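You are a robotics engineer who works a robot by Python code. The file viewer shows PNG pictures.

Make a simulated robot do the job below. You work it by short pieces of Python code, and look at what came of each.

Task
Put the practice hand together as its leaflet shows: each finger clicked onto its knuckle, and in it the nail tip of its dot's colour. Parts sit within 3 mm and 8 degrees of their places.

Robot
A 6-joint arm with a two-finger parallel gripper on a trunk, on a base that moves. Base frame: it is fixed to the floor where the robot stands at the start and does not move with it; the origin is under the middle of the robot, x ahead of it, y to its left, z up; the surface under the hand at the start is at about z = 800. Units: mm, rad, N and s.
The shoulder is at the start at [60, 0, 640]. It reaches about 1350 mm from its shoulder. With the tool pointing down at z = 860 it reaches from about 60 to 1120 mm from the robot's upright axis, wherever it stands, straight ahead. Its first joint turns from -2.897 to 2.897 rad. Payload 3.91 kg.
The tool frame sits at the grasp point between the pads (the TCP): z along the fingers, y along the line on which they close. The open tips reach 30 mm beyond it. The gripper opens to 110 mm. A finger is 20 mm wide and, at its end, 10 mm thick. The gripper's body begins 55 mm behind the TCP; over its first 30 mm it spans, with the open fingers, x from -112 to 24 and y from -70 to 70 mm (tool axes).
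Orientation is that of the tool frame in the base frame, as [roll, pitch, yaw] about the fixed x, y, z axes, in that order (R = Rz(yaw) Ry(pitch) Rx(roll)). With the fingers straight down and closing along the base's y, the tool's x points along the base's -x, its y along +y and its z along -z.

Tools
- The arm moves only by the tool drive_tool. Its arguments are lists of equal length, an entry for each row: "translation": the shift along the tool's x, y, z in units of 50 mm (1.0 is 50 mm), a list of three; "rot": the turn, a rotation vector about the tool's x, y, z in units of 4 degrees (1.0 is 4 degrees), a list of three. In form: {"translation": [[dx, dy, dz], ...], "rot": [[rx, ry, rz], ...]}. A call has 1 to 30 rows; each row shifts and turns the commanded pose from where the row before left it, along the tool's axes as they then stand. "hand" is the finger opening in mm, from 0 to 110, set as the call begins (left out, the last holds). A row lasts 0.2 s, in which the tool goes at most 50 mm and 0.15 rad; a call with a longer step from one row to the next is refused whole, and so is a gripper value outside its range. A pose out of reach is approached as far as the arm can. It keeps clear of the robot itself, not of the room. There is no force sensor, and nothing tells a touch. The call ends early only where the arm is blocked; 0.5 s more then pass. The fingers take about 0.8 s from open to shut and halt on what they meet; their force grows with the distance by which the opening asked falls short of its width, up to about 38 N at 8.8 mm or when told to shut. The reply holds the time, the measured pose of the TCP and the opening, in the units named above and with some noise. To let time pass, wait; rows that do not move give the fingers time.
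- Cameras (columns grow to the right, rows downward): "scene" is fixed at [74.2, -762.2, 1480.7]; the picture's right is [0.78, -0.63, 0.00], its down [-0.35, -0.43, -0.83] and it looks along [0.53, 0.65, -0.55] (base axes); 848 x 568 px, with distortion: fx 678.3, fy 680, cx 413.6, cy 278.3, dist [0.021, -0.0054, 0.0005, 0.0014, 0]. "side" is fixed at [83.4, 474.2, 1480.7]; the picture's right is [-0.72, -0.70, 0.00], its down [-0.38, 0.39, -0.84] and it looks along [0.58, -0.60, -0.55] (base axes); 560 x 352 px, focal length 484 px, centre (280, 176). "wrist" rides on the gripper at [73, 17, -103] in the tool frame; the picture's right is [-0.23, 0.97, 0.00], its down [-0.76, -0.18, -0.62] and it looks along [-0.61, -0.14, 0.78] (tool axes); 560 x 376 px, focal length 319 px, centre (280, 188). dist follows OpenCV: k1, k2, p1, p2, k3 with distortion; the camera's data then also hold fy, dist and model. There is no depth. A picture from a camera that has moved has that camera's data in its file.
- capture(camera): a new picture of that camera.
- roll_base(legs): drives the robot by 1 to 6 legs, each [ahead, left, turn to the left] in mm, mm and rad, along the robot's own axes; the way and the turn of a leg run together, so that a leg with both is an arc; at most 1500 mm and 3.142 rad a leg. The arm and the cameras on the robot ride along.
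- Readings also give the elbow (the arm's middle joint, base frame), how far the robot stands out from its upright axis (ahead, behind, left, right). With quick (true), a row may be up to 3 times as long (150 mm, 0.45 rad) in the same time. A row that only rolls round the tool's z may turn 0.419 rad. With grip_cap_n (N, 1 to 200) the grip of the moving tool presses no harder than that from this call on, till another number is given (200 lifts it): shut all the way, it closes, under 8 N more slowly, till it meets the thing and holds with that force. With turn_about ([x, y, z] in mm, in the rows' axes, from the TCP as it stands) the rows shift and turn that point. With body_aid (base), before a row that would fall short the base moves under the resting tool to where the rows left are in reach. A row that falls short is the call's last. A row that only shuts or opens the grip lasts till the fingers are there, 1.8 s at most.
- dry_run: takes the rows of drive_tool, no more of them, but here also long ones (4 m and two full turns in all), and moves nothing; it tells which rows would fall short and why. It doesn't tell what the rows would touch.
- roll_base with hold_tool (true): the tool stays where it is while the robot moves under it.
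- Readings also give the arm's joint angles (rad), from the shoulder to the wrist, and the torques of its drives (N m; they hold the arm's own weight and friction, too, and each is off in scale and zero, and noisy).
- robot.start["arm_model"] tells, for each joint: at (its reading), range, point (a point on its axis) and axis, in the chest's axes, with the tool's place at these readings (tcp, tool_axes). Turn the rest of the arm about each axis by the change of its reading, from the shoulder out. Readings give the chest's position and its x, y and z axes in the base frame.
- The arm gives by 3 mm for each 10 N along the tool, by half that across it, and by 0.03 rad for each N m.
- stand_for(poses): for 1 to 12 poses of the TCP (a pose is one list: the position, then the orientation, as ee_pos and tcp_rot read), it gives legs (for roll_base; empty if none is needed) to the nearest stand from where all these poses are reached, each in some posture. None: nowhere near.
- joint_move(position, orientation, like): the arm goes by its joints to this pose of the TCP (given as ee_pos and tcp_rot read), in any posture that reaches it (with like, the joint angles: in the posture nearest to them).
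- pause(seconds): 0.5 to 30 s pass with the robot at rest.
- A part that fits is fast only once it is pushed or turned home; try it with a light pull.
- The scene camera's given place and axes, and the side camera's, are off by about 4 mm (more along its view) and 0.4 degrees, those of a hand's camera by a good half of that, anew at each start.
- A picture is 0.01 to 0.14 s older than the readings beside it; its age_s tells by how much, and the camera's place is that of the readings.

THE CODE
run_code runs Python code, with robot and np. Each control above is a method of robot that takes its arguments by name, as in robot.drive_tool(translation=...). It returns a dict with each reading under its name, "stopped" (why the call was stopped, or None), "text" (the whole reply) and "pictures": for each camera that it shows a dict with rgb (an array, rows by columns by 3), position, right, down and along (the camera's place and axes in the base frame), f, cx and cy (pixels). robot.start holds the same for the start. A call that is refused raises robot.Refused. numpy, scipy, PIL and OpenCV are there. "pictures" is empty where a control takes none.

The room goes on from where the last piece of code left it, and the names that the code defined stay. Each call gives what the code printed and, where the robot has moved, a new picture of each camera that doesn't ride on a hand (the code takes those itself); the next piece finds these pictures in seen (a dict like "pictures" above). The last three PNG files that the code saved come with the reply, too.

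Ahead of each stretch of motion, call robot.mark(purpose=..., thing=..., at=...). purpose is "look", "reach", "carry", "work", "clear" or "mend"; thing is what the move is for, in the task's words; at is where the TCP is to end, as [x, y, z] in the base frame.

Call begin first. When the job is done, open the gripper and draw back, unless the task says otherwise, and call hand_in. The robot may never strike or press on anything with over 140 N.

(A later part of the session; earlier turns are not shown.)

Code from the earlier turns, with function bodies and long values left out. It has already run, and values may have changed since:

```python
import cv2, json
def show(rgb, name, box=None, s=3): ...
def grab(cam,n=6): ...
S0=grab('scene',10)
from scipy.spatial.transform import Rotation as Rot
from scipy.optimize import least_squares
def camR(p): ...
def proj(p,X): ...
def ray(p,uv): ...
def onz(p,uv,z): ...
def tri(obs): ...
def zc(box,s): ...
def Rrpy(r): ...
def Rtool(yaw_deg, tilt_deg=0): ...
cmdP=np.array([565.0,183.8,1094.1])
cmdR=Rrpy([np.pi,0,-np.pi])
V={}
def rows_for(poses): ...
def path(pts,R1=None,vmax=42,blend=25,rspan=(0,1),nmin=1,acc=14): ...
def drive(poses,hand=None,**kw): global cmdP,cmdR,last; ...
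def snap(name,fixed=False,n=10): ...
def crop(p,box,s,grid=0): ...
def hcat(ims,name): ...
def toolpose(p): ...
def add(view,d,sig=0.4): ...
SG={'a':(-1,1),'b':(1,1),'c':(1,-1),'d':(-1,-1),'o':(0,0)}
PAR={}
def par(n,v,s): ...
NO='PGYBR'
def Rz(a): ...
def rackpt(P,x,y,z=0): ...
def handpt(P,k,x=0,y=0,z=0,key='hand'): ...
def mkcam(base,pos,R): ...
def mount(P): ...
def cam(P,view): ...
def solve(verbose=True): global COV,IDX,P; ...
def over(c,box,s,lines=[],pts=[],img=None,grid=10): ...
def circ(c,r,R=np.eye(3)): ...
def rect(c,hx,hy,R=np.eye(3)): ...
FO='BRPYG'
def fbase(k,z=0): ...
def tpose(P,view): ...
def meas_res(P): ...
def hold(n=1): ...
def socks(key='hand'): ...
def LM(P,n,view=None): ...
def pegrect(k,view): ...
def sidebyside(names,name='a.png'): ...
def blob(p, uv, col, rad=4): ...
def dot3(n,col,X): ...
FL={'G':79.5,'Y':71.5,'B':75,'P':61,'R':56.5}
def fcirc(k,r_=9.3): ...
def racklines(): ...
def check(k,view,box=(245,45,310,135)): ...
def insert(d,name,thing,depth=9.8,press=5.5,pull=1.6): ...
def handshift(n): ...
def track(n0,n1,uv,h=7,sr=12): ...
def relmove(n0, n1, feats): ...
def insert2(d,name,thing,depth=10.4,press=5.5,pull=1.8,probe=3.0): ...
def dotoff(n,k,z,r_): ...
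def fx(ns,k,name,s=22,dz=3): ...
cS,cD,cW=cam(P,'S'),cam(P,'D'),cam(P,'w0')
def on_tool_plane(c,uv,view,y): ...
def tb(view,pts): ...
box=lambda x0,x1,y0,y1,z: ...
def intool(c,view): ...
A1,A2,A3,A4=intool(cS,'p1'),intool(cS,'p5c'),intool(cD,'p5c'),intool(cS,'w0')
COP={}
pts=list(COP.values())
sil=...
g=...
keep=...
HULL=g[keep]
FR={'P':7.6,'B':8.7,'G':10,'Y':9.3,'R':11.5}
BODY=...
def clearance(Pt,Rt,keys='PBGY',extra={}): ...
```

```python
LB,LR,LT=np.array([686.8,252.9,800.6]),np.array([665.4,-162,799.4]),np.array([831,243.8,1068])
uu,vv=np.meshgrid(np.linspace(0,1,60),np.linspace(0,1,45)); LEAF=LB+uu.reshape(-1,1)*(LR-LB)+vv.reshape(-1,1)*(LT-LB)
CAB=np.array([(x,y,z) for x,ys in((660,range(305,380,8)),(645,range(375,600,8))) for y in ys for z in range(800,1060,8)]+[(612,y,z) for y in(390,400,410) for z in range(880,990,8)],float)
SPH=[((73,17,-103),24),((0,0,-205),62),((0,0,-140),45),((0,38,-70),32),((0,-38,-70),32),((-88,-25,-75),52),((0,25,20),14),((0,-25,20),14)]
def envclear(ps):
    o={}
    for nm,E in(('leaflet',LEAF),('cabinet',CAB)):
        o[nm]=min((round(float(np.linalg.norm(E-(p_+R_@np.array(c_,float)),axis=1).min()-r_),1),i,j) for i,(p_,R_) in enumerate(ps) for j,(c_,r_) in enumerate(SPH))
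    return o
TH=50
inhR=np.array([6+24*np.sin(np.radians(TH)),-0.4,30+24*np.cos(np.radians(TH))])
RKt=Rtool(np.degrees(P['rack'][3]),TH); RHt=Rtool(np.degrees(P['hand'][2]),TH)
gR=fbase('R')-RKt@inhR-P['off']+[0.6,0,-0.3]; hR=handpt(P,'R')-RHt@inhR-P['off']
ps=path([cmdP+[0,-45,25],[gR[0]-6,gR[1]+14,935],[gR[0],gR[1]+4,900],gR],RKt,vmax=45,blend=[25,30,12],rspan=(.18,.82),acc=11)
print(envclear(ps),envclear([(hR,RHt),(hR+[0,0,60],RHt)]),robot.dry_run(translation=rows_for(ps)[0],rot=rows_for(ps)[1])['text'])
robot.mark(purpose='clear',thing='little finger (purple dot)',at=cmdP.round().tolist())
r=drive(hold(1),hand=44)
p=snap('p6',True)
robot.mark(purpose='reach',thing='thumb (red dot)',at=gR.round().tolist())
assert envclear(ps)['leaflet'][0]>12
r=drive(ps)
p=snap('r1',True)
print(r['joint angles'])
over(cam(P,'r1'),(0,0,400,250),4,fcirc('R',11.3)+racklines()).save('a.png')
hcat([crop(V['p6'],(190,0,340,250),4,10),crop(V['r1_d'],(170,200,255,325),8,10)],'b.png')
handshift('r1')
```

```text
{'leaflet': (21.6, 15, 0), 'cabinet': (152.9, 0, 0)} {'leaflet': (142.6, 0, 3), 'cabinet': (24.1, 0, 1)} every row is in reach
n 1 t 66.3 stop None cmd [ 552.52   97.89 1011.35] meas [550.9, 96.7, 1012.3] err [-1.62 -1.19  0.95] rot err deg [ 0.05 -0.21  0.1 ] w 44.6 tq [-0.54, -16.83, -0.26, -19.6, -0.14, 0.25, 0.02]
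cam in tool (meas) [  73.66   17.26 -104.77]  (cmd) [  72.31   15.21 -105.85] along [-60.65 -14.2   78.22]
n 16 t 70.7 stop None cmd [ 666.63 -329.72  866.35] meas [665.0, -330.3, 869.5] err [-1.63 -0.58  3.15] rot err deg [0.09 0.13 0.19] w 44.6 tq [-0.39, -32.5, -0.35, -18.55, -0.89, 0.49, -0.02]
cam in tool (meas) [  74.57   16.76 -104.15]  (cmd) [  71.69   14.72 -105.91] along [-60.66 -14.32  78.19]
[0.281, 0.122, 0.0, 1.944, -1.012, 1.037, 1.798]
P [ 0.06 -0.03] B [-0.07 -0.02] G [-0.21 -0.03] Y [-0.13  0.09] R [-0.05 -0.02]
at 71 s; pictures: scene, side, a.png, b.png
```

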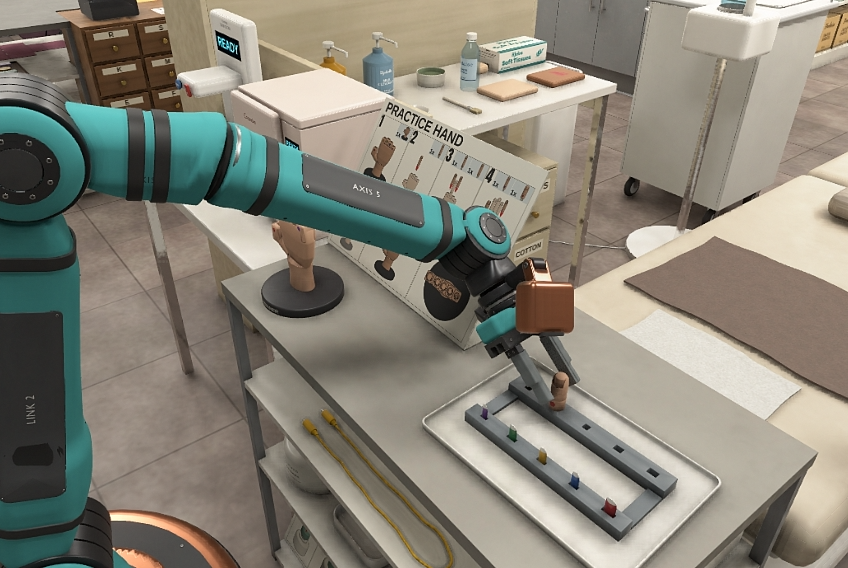

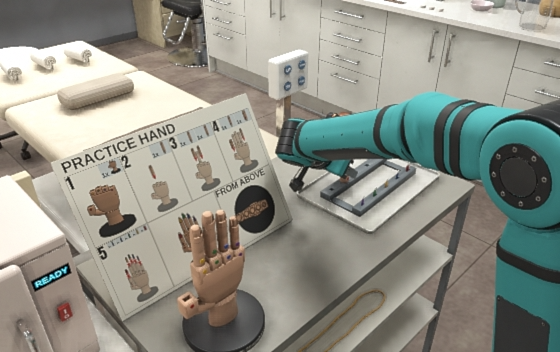

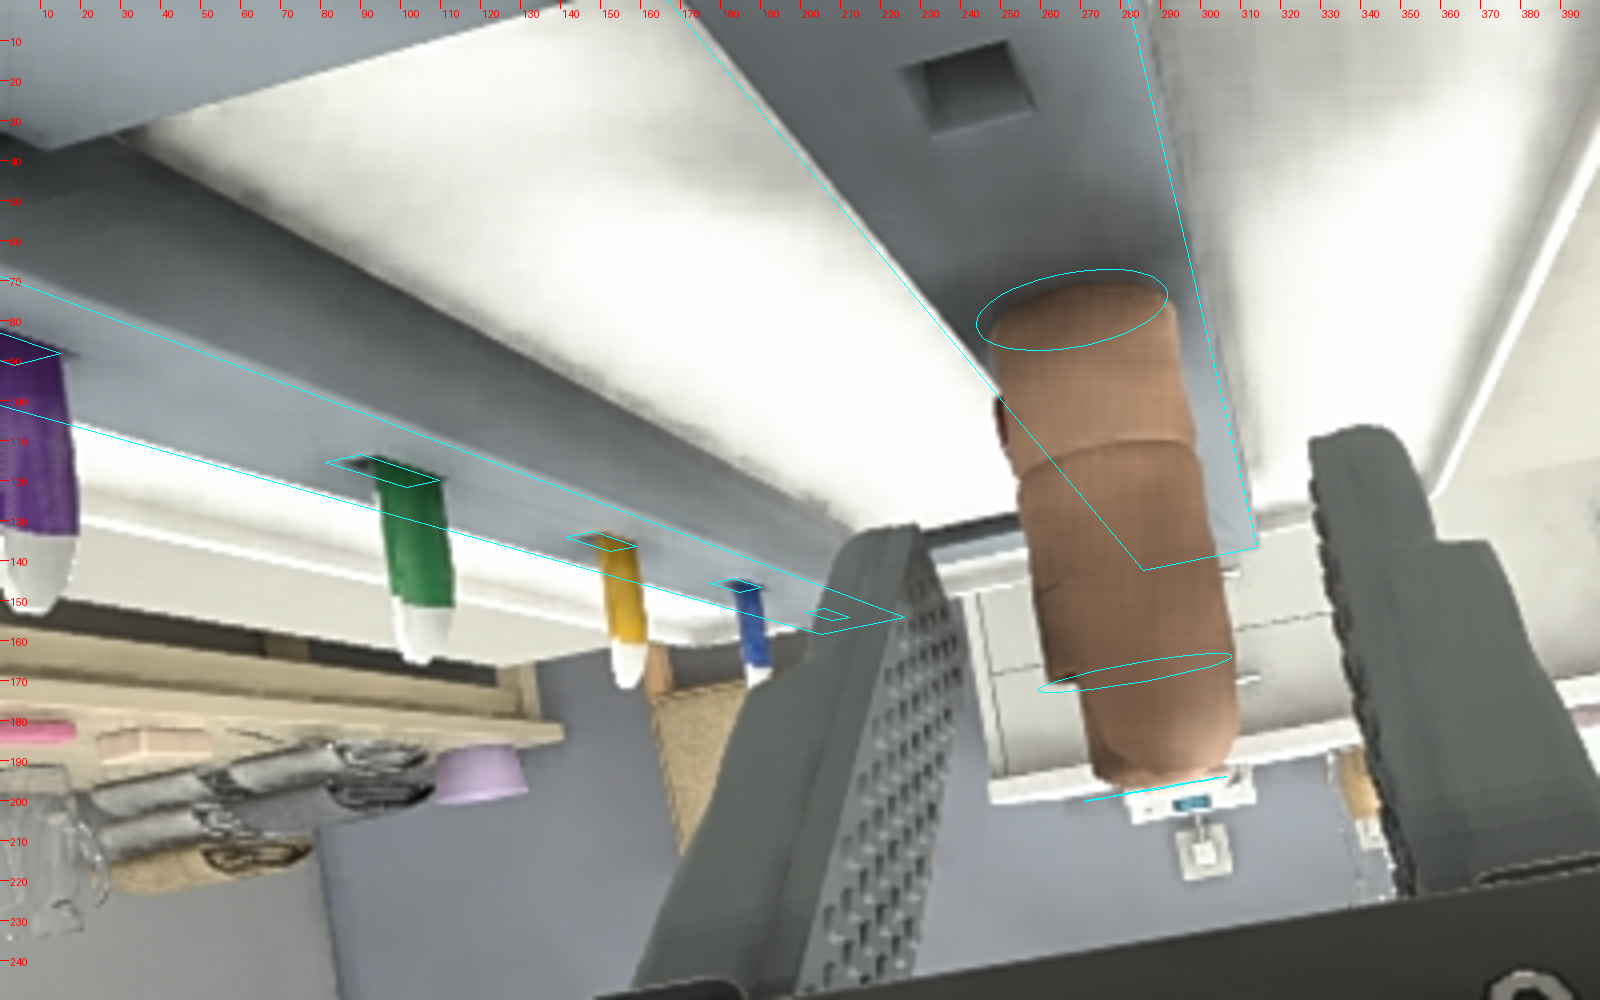

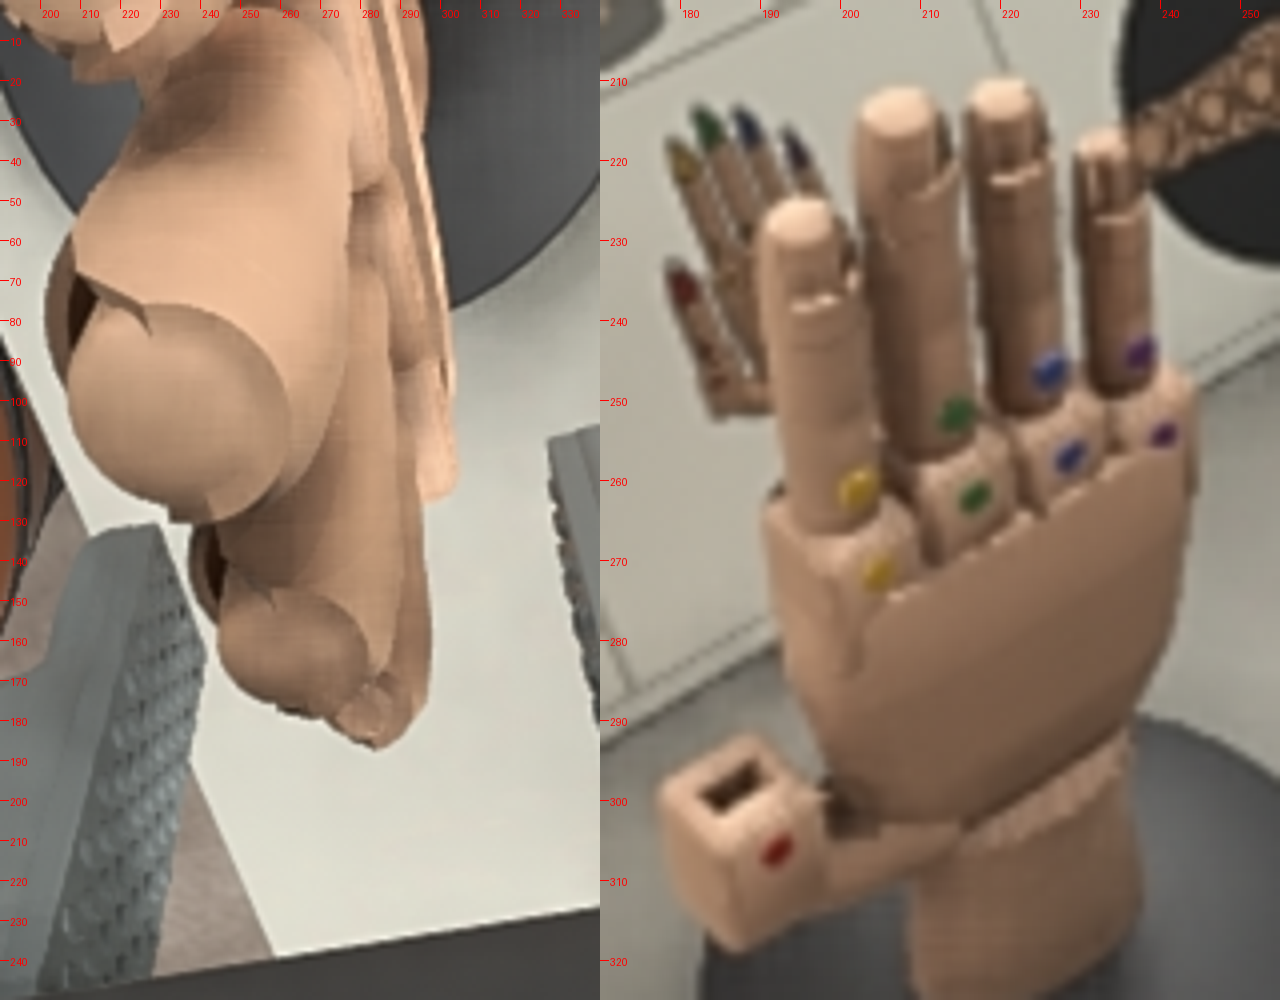

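```python
crop(V['r1'],(0,70,200,180),8,10).save('a.png')
hcat([crop(V['r1'],(215,0,275,45),10,10),crop(V['r1'],(240,60,325,210),7,10)],'b.png')
```

```text
at 71 s; pictures: a.png, b.png
```

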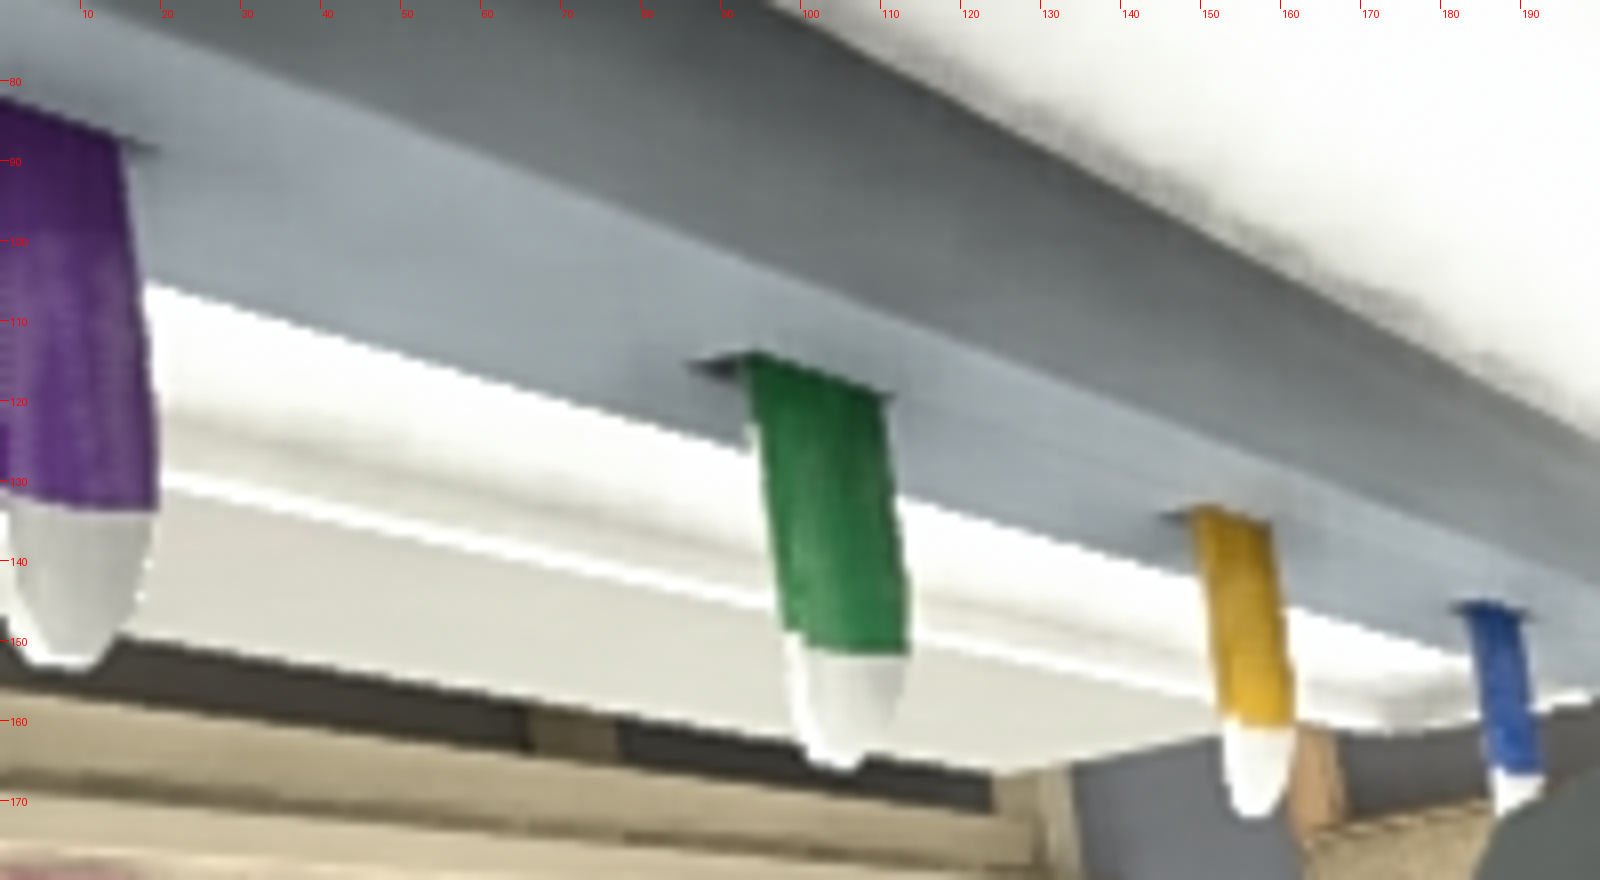

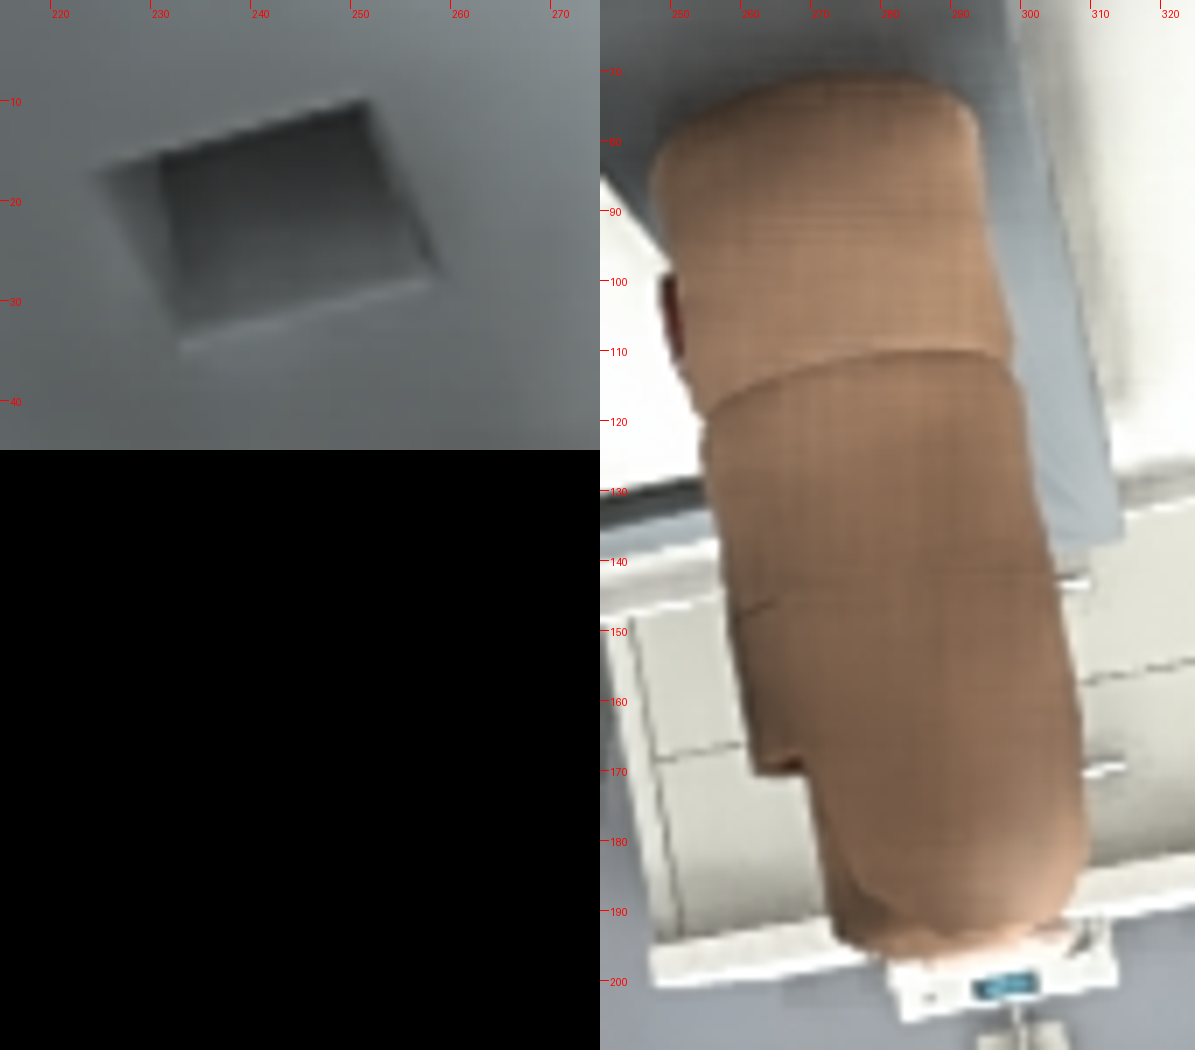

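```python
par('rhB',[8.5,10],2); par('v_r1',np.zeros(6),[1.0]*3+[0.0007]*3)
add('r1',dict(rBa=(223.8,17.4),rBb=(251.8,9.4),rBc=(259.8,27.6),rBd=(233.0,34.4),f4=(315.0,137.0),sGb=(94.3,113.5),sYb=(150.8,132.8),sBb=(186,144.6)),0.5)
add('r1',dict(sPc=(20.5,88.8),sGa=(84.8,115.8),sGc=(112.3,119.5),sYa=(143.8,134.5),sBa=(180.6,145.8),sBc=(192,146.8)),0.9)
solve()
Pt,Rt=tpose(P,'r1'); print('thumb base in tool',Rt.T@(fbase('R')-Pt),inhR,'shift needed',fbase('R')-Pt-Rt@inhR)
c=cam(P,'r1')
def on_rack_y(c,uv,y):
    Rk=Rz(P['rack'][3]); o=Rk.T@(c['position']-P['rack'][:3]); d=Rk.T@ray(c,uv); return o+d*(y-o[1])/d[1]
pit=P['rk'][4]
for k,tip,bd in(('P',(8.5,153.8),(19.8,133.8)),('G',(105,166.2),(113.6,151.6)),('Y',(156.5,172.2),(161.8,160.8))):
    i=NO.index(k); y=(2-i)*pit; print(k,'tip',on_rack_y(c,tip,y),'boundary',on_rack_y(c,bd,y-P['sw'][i]/2+0.8))
y=(2-FO.index('R'))*pit
for nm,uv in dict(lip=(262,170.6),lipin=(269.5,170.5),bed=(273.2,193.5),top=(289,197.5),back=(309.8,178),baseL=(247.3,86),baseR=(294,80),midL=(255,125),midR=(301,120)).items(): print(nm,on_rack_y(c,uv,y)-[(P['rk'][2]+P['rk'][3])/2,y,0])
```

```text
D rms 0.21 max pegYa@y3 0.54 [0. 0. 0.]
S rms 0.22 max hPo 0.54 [0. 0. 0.]
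b1 rms 0.22 max sGb 0.62 [-0.15  0.15  0.83]
b3 rms 0.12 max k1G 0.25 [ 0.57  0.18 -0.18]
g1 rms 0.3 max sRa 0.55 [ 0.5  -0.77 -0.75]
h1 rms 0.2 max hYb 0.46 [-0.6   0.49  0.58]
h2 rms 0.22 max hYa 0.49 [-0.49 -0.45 -0.02]
h6 rms 0.29 max hYa 0.55 [ 0.43 -0.69 -0.25]
p1 rms 0.21 max sBa 0.48 [-0.8  -0.07  0.74]
r1 rms 0.4 max sBa 1.13 [-0.93  0.87  0.43]
t1 rms 0.23 max n2 0.73 [-0.6  -0.36  0.34]
t2 rms 0.24 max sBb 0.5 [ 0.75 -0.52 -0.31]
t3 rms 0.31 max sRa 0.54 [ 0.58  0.78 -0.43]
w0 rms 0.28 max hRd 0.61 [ 0.24  0.16 -0.13]
y1 rms 0.24 max sBc 0.6 [-0.7   0.06 -0.4 ]
y3 rms 0.36 max hRb 0.84 [-0.03  0.81  0.13]
y5 rms 0.17 max lpG 0.36 [ 0.43  0.   -0.25]
pad [ 0.41 -0.21  0.22 -0.65 -0.85  0.32 -0.68 -0.17  0.08  0.39  0.47 -0.13]
dm [ 1.22  0.01 -0.81] +- [0.3  0.25 0.51]
dr [-0.47  3.91  1.27] +- [1.15 1.39 1.  ]
Sp [ 4.53  6.41 -3.86] +- [2.13 1.48 2.11]
Sr [-7.05 -3.1   1.28] +- [2.21 2.12 1.41]
Dp [ 2.76 -0.22 -1.38] +- [2.7  0.86 2.58]
Dr [-4.7   0.53  2.66] +- [2.41 2.03 3.03]
rack [ 576.25 -401.23  820.97    0.02] +- [0.3  0.35 0.53 0.  ]
rk [124.71  11.59  75.36 104.67  50.12   4.94] +- [0.17 0.1  0.2  0.19 0.07 0.08]
sw [10.76 13.99 13.45 13.24 16.71] +- [0.23 0.18 0.15 0.13 0.19]
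hand [553.35 143.9   -0.05] +- [0.27 0.34 0.  ]
hy [-46.03 -22.96  -0.    23.18  52.45] +- [0.25 0.22 0.   0.16 0.22]
hz [957.38 966.3  970.03 965.18 912.04] +- [0.64 0.63 0.63 0.63 0.84]
hw [ 7.84  9.62 12.69 11.   13.94  8.15] +- [0.31 0.3  0.19 0.11 0.15 0.07]
hxR [-0.05] +- [0.15]
pad [ 9.52 29.76  0.55] +- [0.14 0.5  0.16]
off [-1.04 -0.25  1.55] +- [0.24 0.24 0.24]
pegG [ 1.96 -0.45 77.    6.79 11.1 ] +- [0.33 0.17 0.68 0.24 0.51]
rhG [ 9.   13.15] +- [0.61 0.45]
pegY [-0.12 -0.55 71.87  6.79  9.33] +- [0.35 0.19 0.53 0.16 0.3 ]
pegB [ 0.11 -0.69 77.09  6.66  8.06] +- [0.56 0.5  0.5  0.2  0.29]
k1G [ 553.67  148.17 1048.11] +- [0.42 0.92 1.42]
k2G [ 553.3   138.21 1047.71] +- [4. 4. 4.]
lpG [ 547.97  150.82 1034.35] +- [0.38 0.69 1.07]
k1Y [ 554.65  170.98 1035.13] +- [0.35 0.54 1.01]
k2Y [ 554.37  161.21 1035.17] +- [0.35 0.61 1.03]
lpY [ 549.39  174.21 1022.67] +- [0.89 2.03 3.37]
rhY [ 8.11 11.65] +- [0.34 0.42]
pegP [ 0.22 -0.5  64.17  6.7   6.3 ] +- [1.  1.  0.6 0.2 0.3]
rhB [ 9.02 10.41] +- [0.16 0.27]
thumb base in tool [23.39 -0.01 45.73] [24.39 -0.4  45.43] shift needed [ 0.41 -0.86  0.56]
P tip [ -0.54 100.24  24.71] boundary [ 0.28 95.65 16.8 ]
G tip [-1.16 50.12 24.87] boundary [ 0.48 43.92 16.8 ]
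Y tip [-1.56  0.   24.66] boundary [ 0.3  -5.93 16.69]
lip [-11.42   0.    41.95]
lipin [-7.88  0.   42.56]
bed [-8.    0.   53.49]
top [-0.99  0.   56.6 ]
back [10.06  0.   49.4 ]
baseL [-11.52   0.     0.92]
baseR [10.78  0.    3.09]
midL [-11.04   0.    20.03]
midR [10.73  0.   22.18]
at 71 s; pictures: none, as the robot has not moved
```

```python
Pt,Rt=tpose(P,'r1'); inh=Rt.T@(fbase('R')-Pt); inh[1]=-0.4
RHt=Rtool(np.degrees(P['hand'][2]),TH)
hR=handpt(P,'R')-RHt@inh-P['off']+[0.2,-0.4,0]
CAMB=np.array([(73+a_,17+b_,-103+c_) for a_ in(-18,0,18) for b_ in(-18,0,18) for c_ in(-18,0,18)],float)
def jaws(w): return np.array([(x,s*(w/2+t),z) for x in(-10,0,10) for s in(-1,1) for z in np.arange(-48,31,4) for t in((0,5,10) if z>10 else (0,8,16))],float)
def fingclear(ps,S,keys='PBGY',extra={}):
    best=(1e9,)
    for i,(p_,R_) in enumerate(ps):
        X=S@R_.T+p_
        for k in keys:
            c_=handpt(P,k); dr=np.clip(np.linalg.norm(X[:,:2]-c_[:2],axis=1)-FR[k],0,None); dz=np.clip(X[:,2]-(c_[2]+FL[k]+extra.get(k,0)),0,None)
            best=min(best,(round(float(np.hypot(dr,dz).min()),1),k,i))
    return best
def dense(ps,n=4):
    ps=[(cmdP,cmdR)]+list(ps); return [(a_[0]+(b_[0]-a_[0])*t/n,b_[1]) for a_,b_ in zip(ps[:-1],ps[1:]) for t in range(1,n+1)]
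up=RKt.T@np.array([0,0,1.]); THUMB=np.array([inh+up*h+RKt.T@np.array([11.5*np.cos(a_),11.5*np.sin(a_),0]) for h in range(-10,57,6) for a_ in np.linspace(0,6.28,12)])
ps=path([[cmdP[0],cmdP[1],925],[575,-40,1130],[hR[0],hR[1]+14,1135],[hR[0],hR[1]+2,1020],hR+[0,0,14]],RHt,vmax=45,blend=[25,50,35,15],rspan=(.1,.6),acc=10)
dn=dense(ps)
print(len(ps),envclear(dn),[fingclear(dn,S) for S in(HULL[::7],BODY,CAMB,jaws(22),THUMB)],robot.dry_run(translation=rows_for(ps)[0],rot=rows_for(ps)[1])['text'])
r=drive(hold(1),hand=0)
p=snap('r2')
hcat([over(cam(P,'r1'),(220,50,340,220),6,fcirc('R',11.3)),crop(V['r2'],(220,50,340,220),6,10)],'c.png')
```

```text
23 {'leaflet': (22.0, 0, 0), 'cabinet': (30.2, 91, 1)} [(23.9, 'Y', 91), (61.2, 'Y', 91), (67.3, 'G', 50), (14.0, 'Y', 90), (8.6, 'Y', 90)] would fall short: row 17 (row 17: joint 5 at its end (1 is at the shoulder); short by 33.0 mm and 0.017 rad; another posture of the arm reaches the last pose; with body_aid the robot looks for a place from which the rows are in reach)
n 1 t 71.5 stop None cmd [ 666.63 -329.72  866.35] meas [665.1, -330.3, 869.1] err [-1.53 -0.58  2.75] rot err deg [0.09 0.21 0.1 ] w 21.3 tq [-0.13, -31.68, -0.38, -18.34, -0.95, 0.38, -0.05]
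cam in tool (meas) [  74.57   16.65 -104.19]  (cmd) [  72.     14.92 -105.65] along [-60.62 -14.18  78.26]
at 72 s; pictures: scene, side, c.png
```

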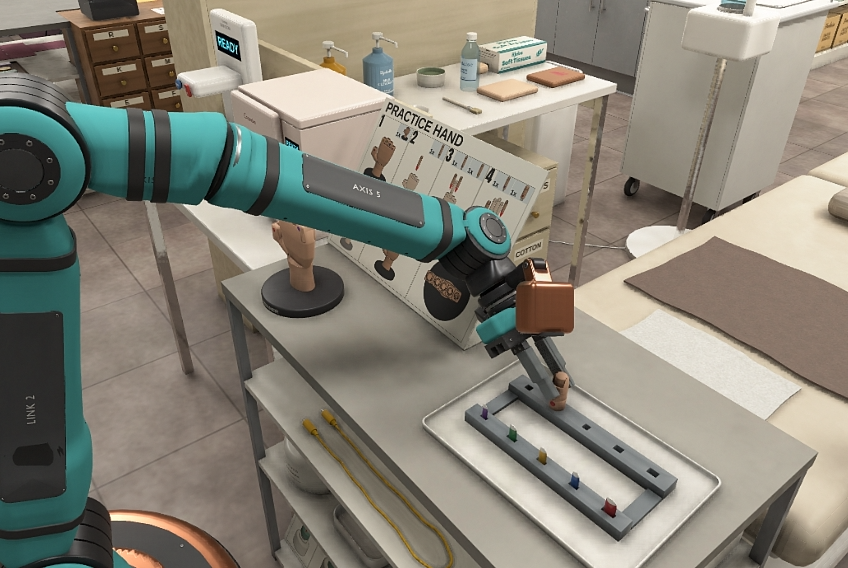

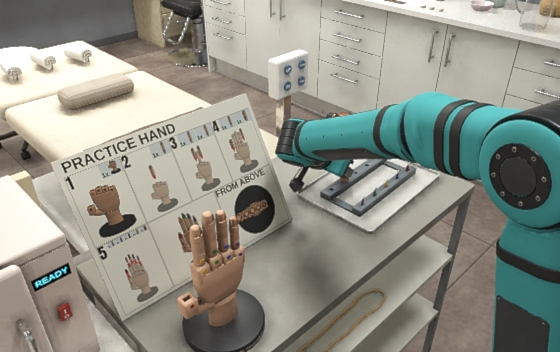

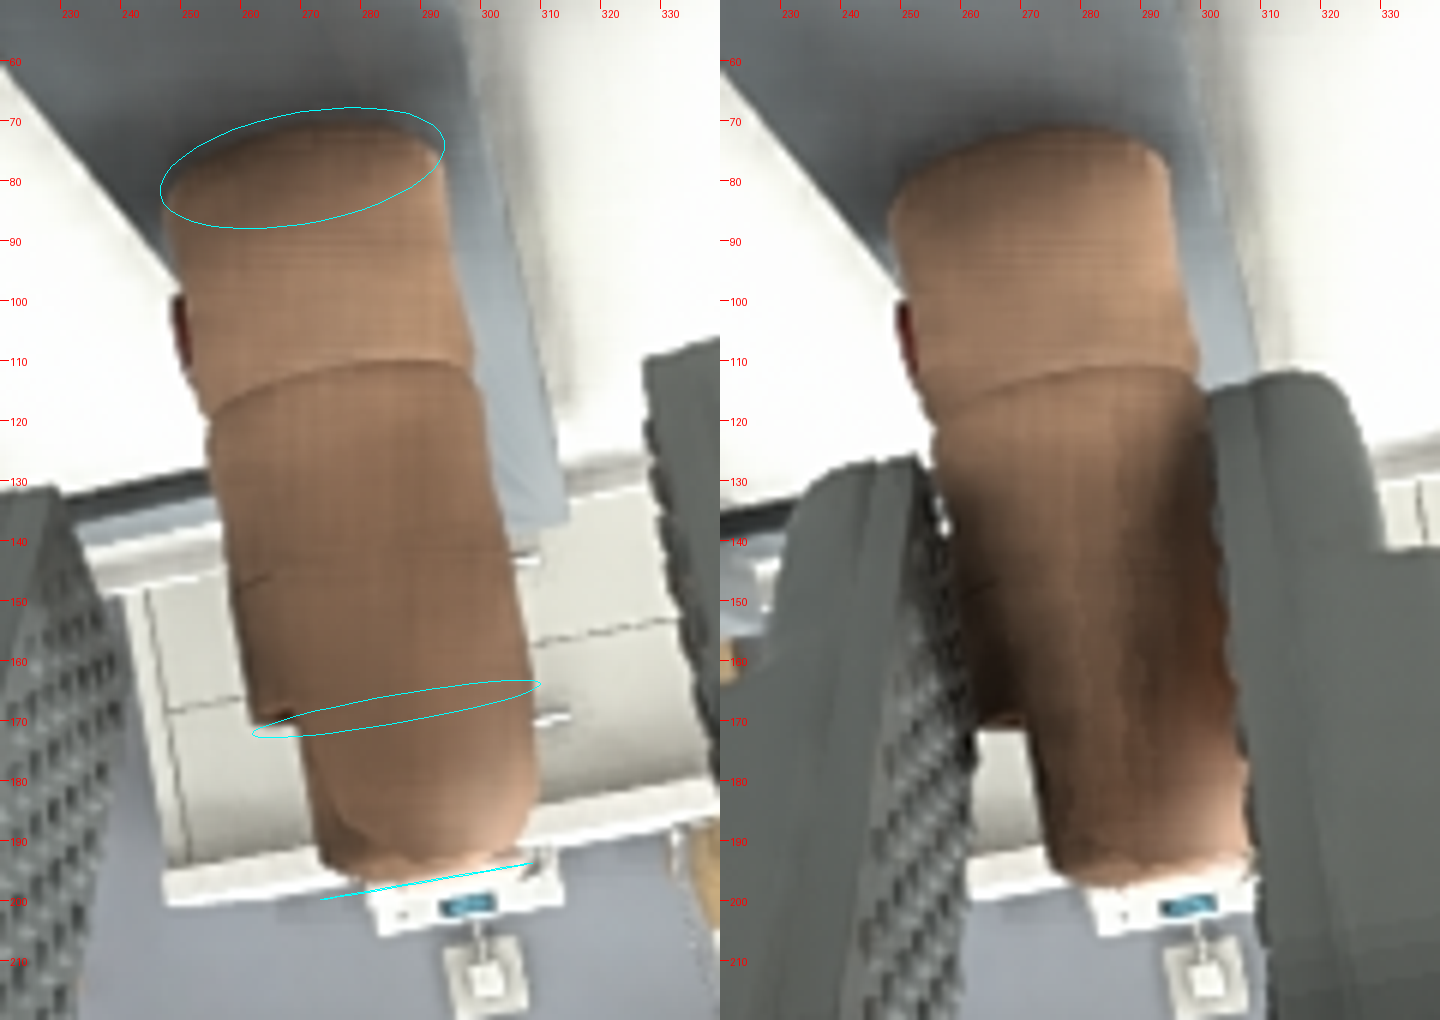

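```python
AM=robot.start['arm_model']; CH=np.array(robot.start['chest position']); CA=np.array(robot.start['chest axes']).T
JI=[0,1,3,4,5,6]
def fk(q):
    p_=np.array(AM['tcp']); R_=np.array(AM['tool_axes']).T
    for j in JI[::-1]:
        a_=np.array(AM['axis'][j]); Rj=Rot.from_rotvec(a_/np.linalg.norm(a_)*(q[j]-AM['at'][j])).as_matrix(); c_=np.array(AM['point'][j])
        p_=c_+Rj@(p_-c_); R_=Rj@R_
    return CH+CA@p_,CA@R_
def ik(p_,R_,q0):
    def f(x):
        q=np.zeros(7); q[JI]=x; a_,b_=fk(q); return np.r_[a_-p_,200*Rot.from_matrix(b_@R_.T).as_rotvec()]
    q=np.zeros(7); q[JI]=least_squares(f,np.array(q0)[JI]).x; return q
def iks(ps):
    q=last['joint angles']; o=[]
    for p_,R_ in ps: q=ik(p_,R_,q); o.append(q)
    return np.array(o)
print(fk(last['joint angles'])[0],last['ee_pos'])
Q=iks(ps); print(np.c_[np.array([q[0] for q in ps]),Q[:,JI]][10:])
print(iks(ps+[(hR,RHt),(hR-[0,0,6],RHt)])[-2:])
```

```text
[ 660.05 -330.13  872.83] [665.1, -330.3, 869.1]
[[ 581.69  -58.41 1114.64   -0.19   -0.1     1.73   -0.85    1.69    1.76]
 [ 574.38  -17.1  1128.3    -0.26   -0.09    1.7    -0.84    1.77    1.8 ]
 [ 570.9    26.89 1131.24   -0.34   -0.07    1.68   -0.83    1.84    1.85]
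 [ 568.2    71.09 1132.06   -0.42   -0.05    1.65   -0.81    1.9     1.91]
 [ 565.49  115.29 1132.87   -0.49   -0.02    1.62   -0.79    1.95    1.96]
 [ 562.78  159.49 1133.69   -0.55    0.01    1.58   -0.77    2.      2.01]
 [ 560.07  203.67 1133.88   -0.62    0.05    1.54   -0.75    2.05    2.05]
 [ 558.46  226.59 1102.23   -0.65    0.07    1.58   -0.71    2.03    2.12]
 [ 558.46  222.07 1058.18   -0.64    0.07    1.66   -0.69    1.96    2.17]
 [ 558.46  218.47 1021.94   -0.64    0.07    1.72   -0.68    1.91    2.21]
 [ 558.46  217.07  995.41   -0.64    0.08    1.76   -0.67    1.87    2.24]
 [ 558.46  216.38  978.69   -0.64    0.08    1.79   -0.67    1.85    2.26]
 [ 558.46  216.09  971.81   -0.63    0.08    1.8    -0.66    1.84    2.27]]
[[-0.63  0.09  0.    1.82 -0.66  1.82  2.29]
 [-0.63  0.09  0.    1.83 -0.66  1.81  2.29]]
at 72 s; pictures: none, as the robot has not moved
```

```python
def sm(t): t=np.clip(t,0,1); return t*t*(3-2*t)
ps0=path([[cmdP[0],cmdP[1],925],[575,-40,1128],[hR[0],hR[1]+12,1130],[hR[0],hR[1]+2,1020],hR+[0,0,14]],RHt,vmax=45,blend=[25,50,35,15],rspan=(.1,.6),acc=10)
ps=[(p_,R_@Rot.from_euler('y',14*sm((p_[2]-1005)/125),degrees=True).as_matrix()) for p_,R_ in ps0]
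dn=dense(ps); Q=iks(ps)
print(len(ps),Q[:,5].max(),envclear(dn),[fingclear(dn,S) for S in(HULL[::7],BODY,CAMB,jaws(22),THUMB)])
dr=robot.dry_run(translation=rows_for(ps)[0],rot=rows_for(ps)[1])['text']; print(dr)
assert dr.startswith('every') and fingclear(dn,THUMB)[0]>6
robot.mark(purpose='carry',thing='thumb (red dot) to its knuckle',at=hR.round().tolist())
r=drive(ps)
p=snap('r3',True)
show(p['rgb'],'w.png',s=2.5)
par('v_r3',np.zeros(6),[1.0]*3+[0.0007]*3)
hcat([crop(V['r3'],(225,20,315,130),8,10),over(cam(P,'r3'),(225,20,315,130),8,socks())],'a.png')
fx(['r3'],'R','b.png',s=30)
print('dot',dotoff('r3','R',25.5,11))
```

```text
23 1.9401682645475853 {'leaflet': (22.0, 0, 0), 'cabinet': (30.2, 91, 1)} [(23.9, 'Y', 91), (61.2, 'Y', 91), (94.6, 'G', 50), (14.0, 'Y', 90), (8.6, 'Y', 90)]
every row is in reach
n 23 t 77.3 stop None cmd [558.46 216.09 971.81] meas [557.4, 215.8, 975.7] err [-1.06 -0.29  3.89] rot err deg [-0.19  0.07  0.03] w 21.3 tq [0.39, -29.65, -0.25, -18.71, -0.95, 0.82, -0.08]
cam in tool (meas) [  73.88   16.55 -102.89]  (cmd) [  71.04   15.44 -104.88] along [-60.46 -14.38  78.33]
dot [ 1.39  0.95 24.87]
at 77 s; pictures: scene, side, w.png, a.png, b.png
```

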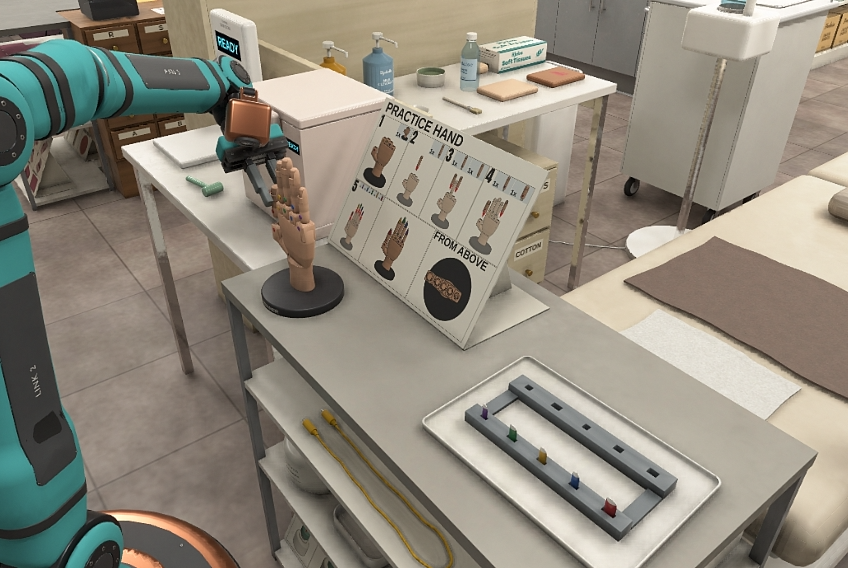

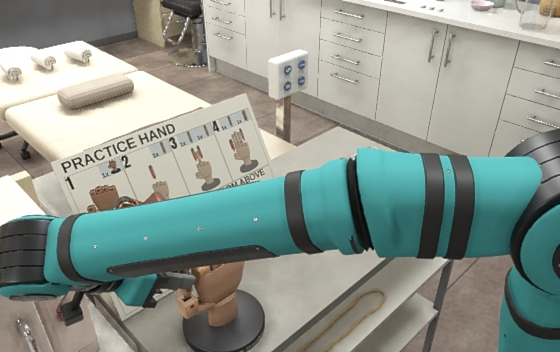

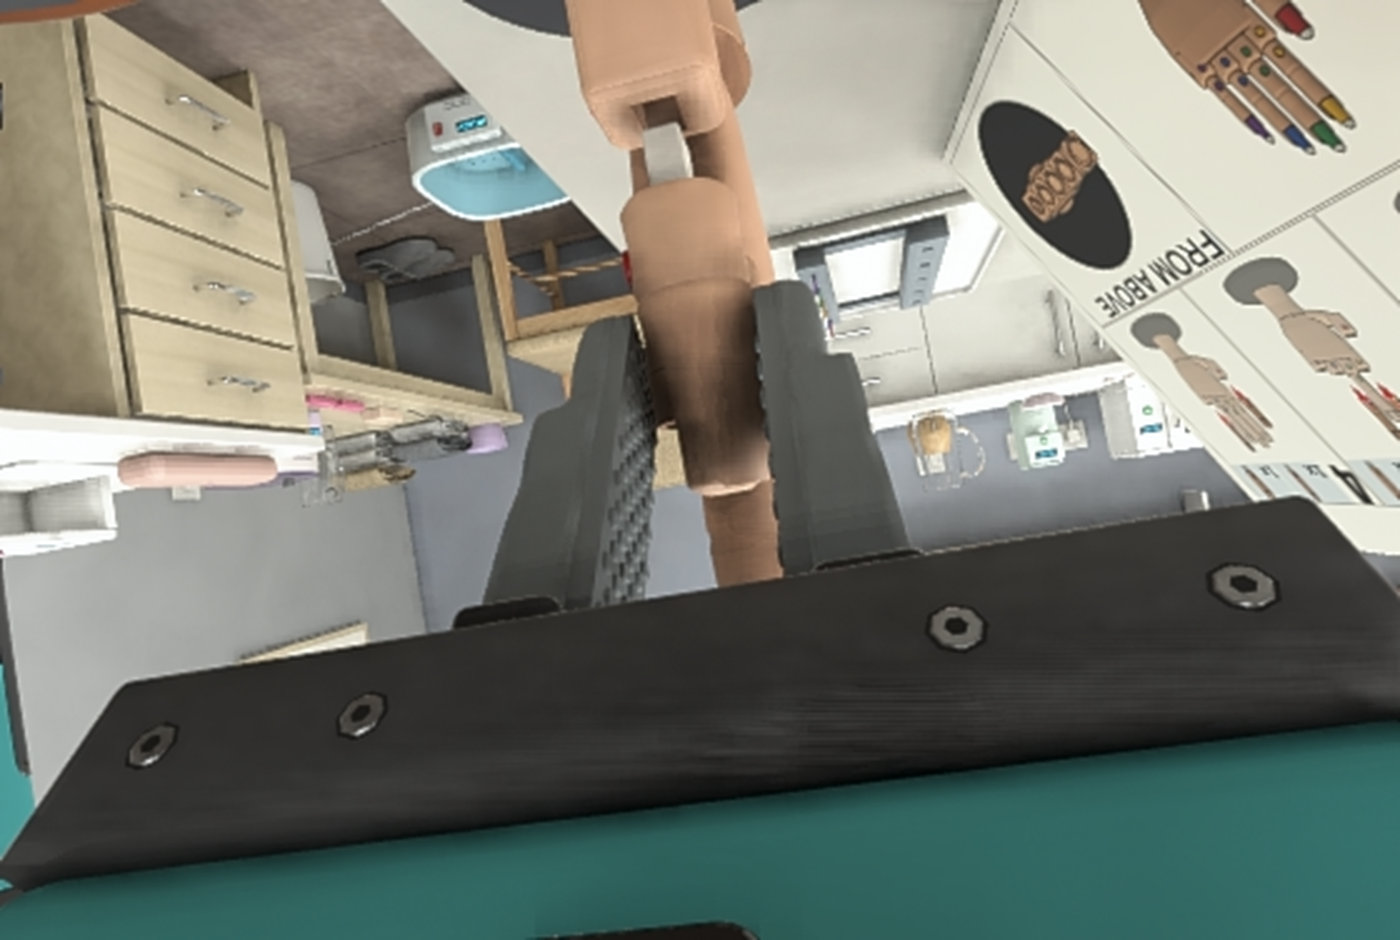

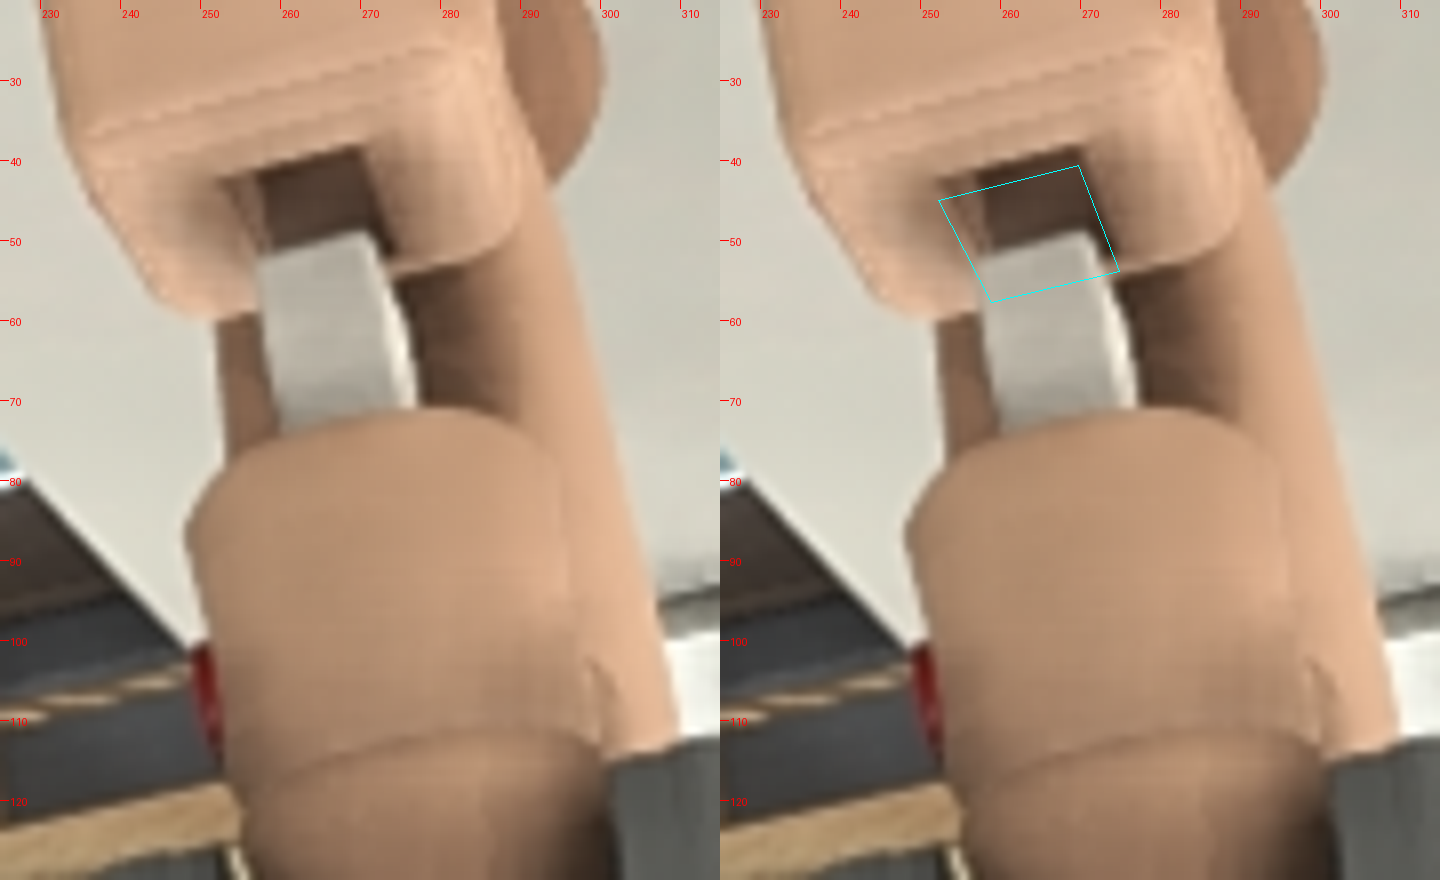

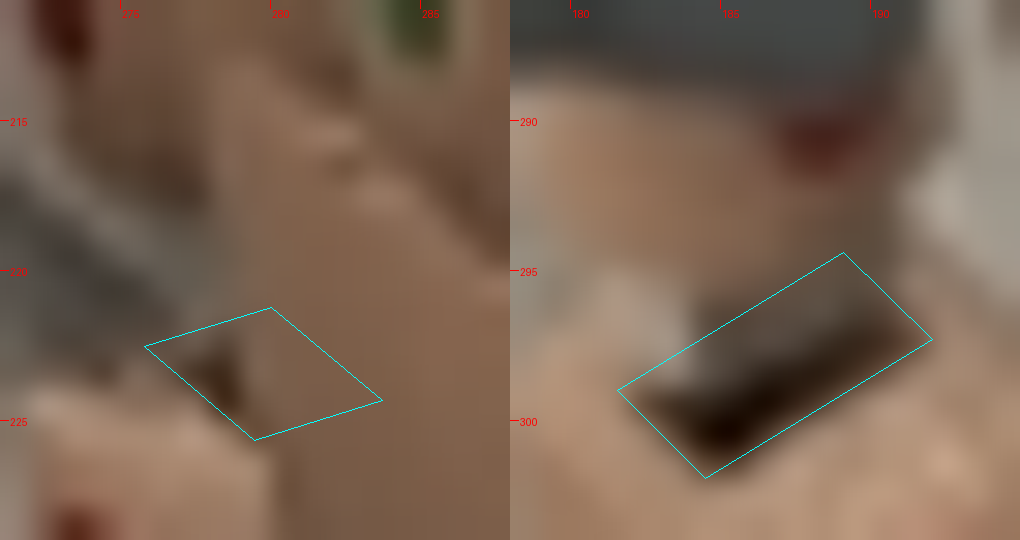

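```python
_LM1=LM
def LM(P,n,view=None):
    if n[:3]=='tpR':
        g=P['tpR']; sx,sy=SG[n[3]]; Pt,Rt=tpose(P,n[5:]); return Pt+Rt@g[:3]+Rz(P['hand'][2])@np.array([sx*g[3]/2,sy*g[4]/2,0])
    return _LM1(P,n,view)
par('tpR',np.r_[inh-up*10.0,6.5,12.4],[.6,.6,.6,.3,.3])
add('r3',{'hRa':(252.0,42.4),'hRb':(270.1,37.8),'hRc':(275.0,51.3),'tpRa@r3':(257.0,52.2),'tpRb@r3':(271.0,48.5)},0.4)
add('D',{'tpRa@r3':(184.3,299.0),'tpRb@r3':(181.6,296.7)},0.5)
solve(False); d=LM(P,'tpRo@r3')-handpt(P,'R'); print(P['v_r3'],P['tpR'],PAR['tpR'][1],'peg-socket',d)
pr=[LM(P,'tpR'+c_+'@r3') for c_ in 'abcda']
hcat([over(cam(P,'r3'),(235,25,295,85),10,socks()+[(pr,(255,0,0))]),over(cam(P,'D'),(176,284,196,306),28,socks()+[(pr,(255,0,0))],img=V['r3_d'],grid=5)],'a.png')
```

```text
[-0.2   0.05  1.14 -0.   -0.   -0.  ] [31.78  0.07 52.34  6.55 12.44] [31.05 -0.4  52.16  6.5  12.4 ] peg-socket [ 0.41 -0.04  4.57]
at 77 s; pictures: a.png
```

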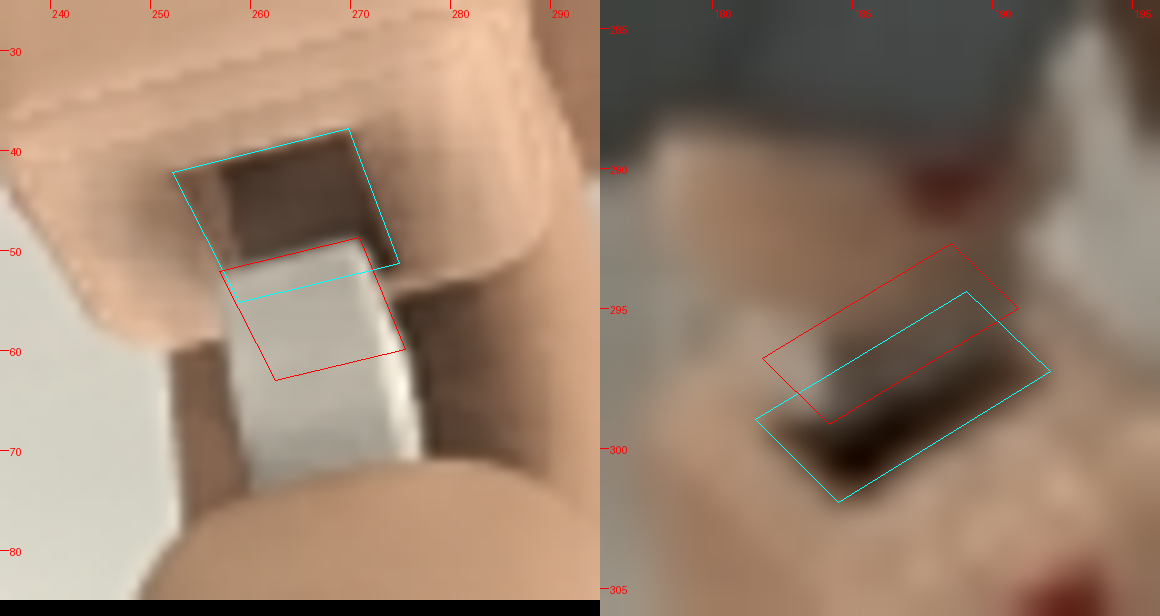

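```python
r=drive([(cmdP+[-0.3,0,-2],cmdR),(cmdP+[-0.35,0.05,-3.5],cmdR)])
p=snap('r4',True)
hcat([crop(V['r4'],(235,25,295,85),12,10),over(cam(P,'D'),(176,284,196,306),28,socks(),img=V['r4_d'],grid=5),crop(V['r4_d'],(176,284,196,306),14,5)],'a.png')
print(track('r3','r4',(270.1,37.8),5),track('r3','r4',(252.0,42.4),5),track('r3','r4',(240,36),6))
print('dot',dotoff('r4','R',22,11))
```

```text
n 2 t 78.2 stop None cmd [558.11 216.14 968.31] meas [555.9, 215.4, 971.1] err [-2.21 -0.74  2.79] rot err deg [-0.19  0.07  0.03] w 21.3 tq [0.1, -28.62, -0.44, -19.19, -0.83, 0.85, -0.04]
cam in tool (meas) [  72.3    17.57 -103.49]  (cmd) [  69.98   15.34 -104.39] along [-60.56 -14.2   78.31]
(array([272.1 ,  44.13]), 0.985) (array([253. ,  48.9]), 0.946) (array([241.67,  41.83]), 0.777)
dot [ 0.65 -0.12 21.68]
at 78 s; pictures: scene, side, a.png
```

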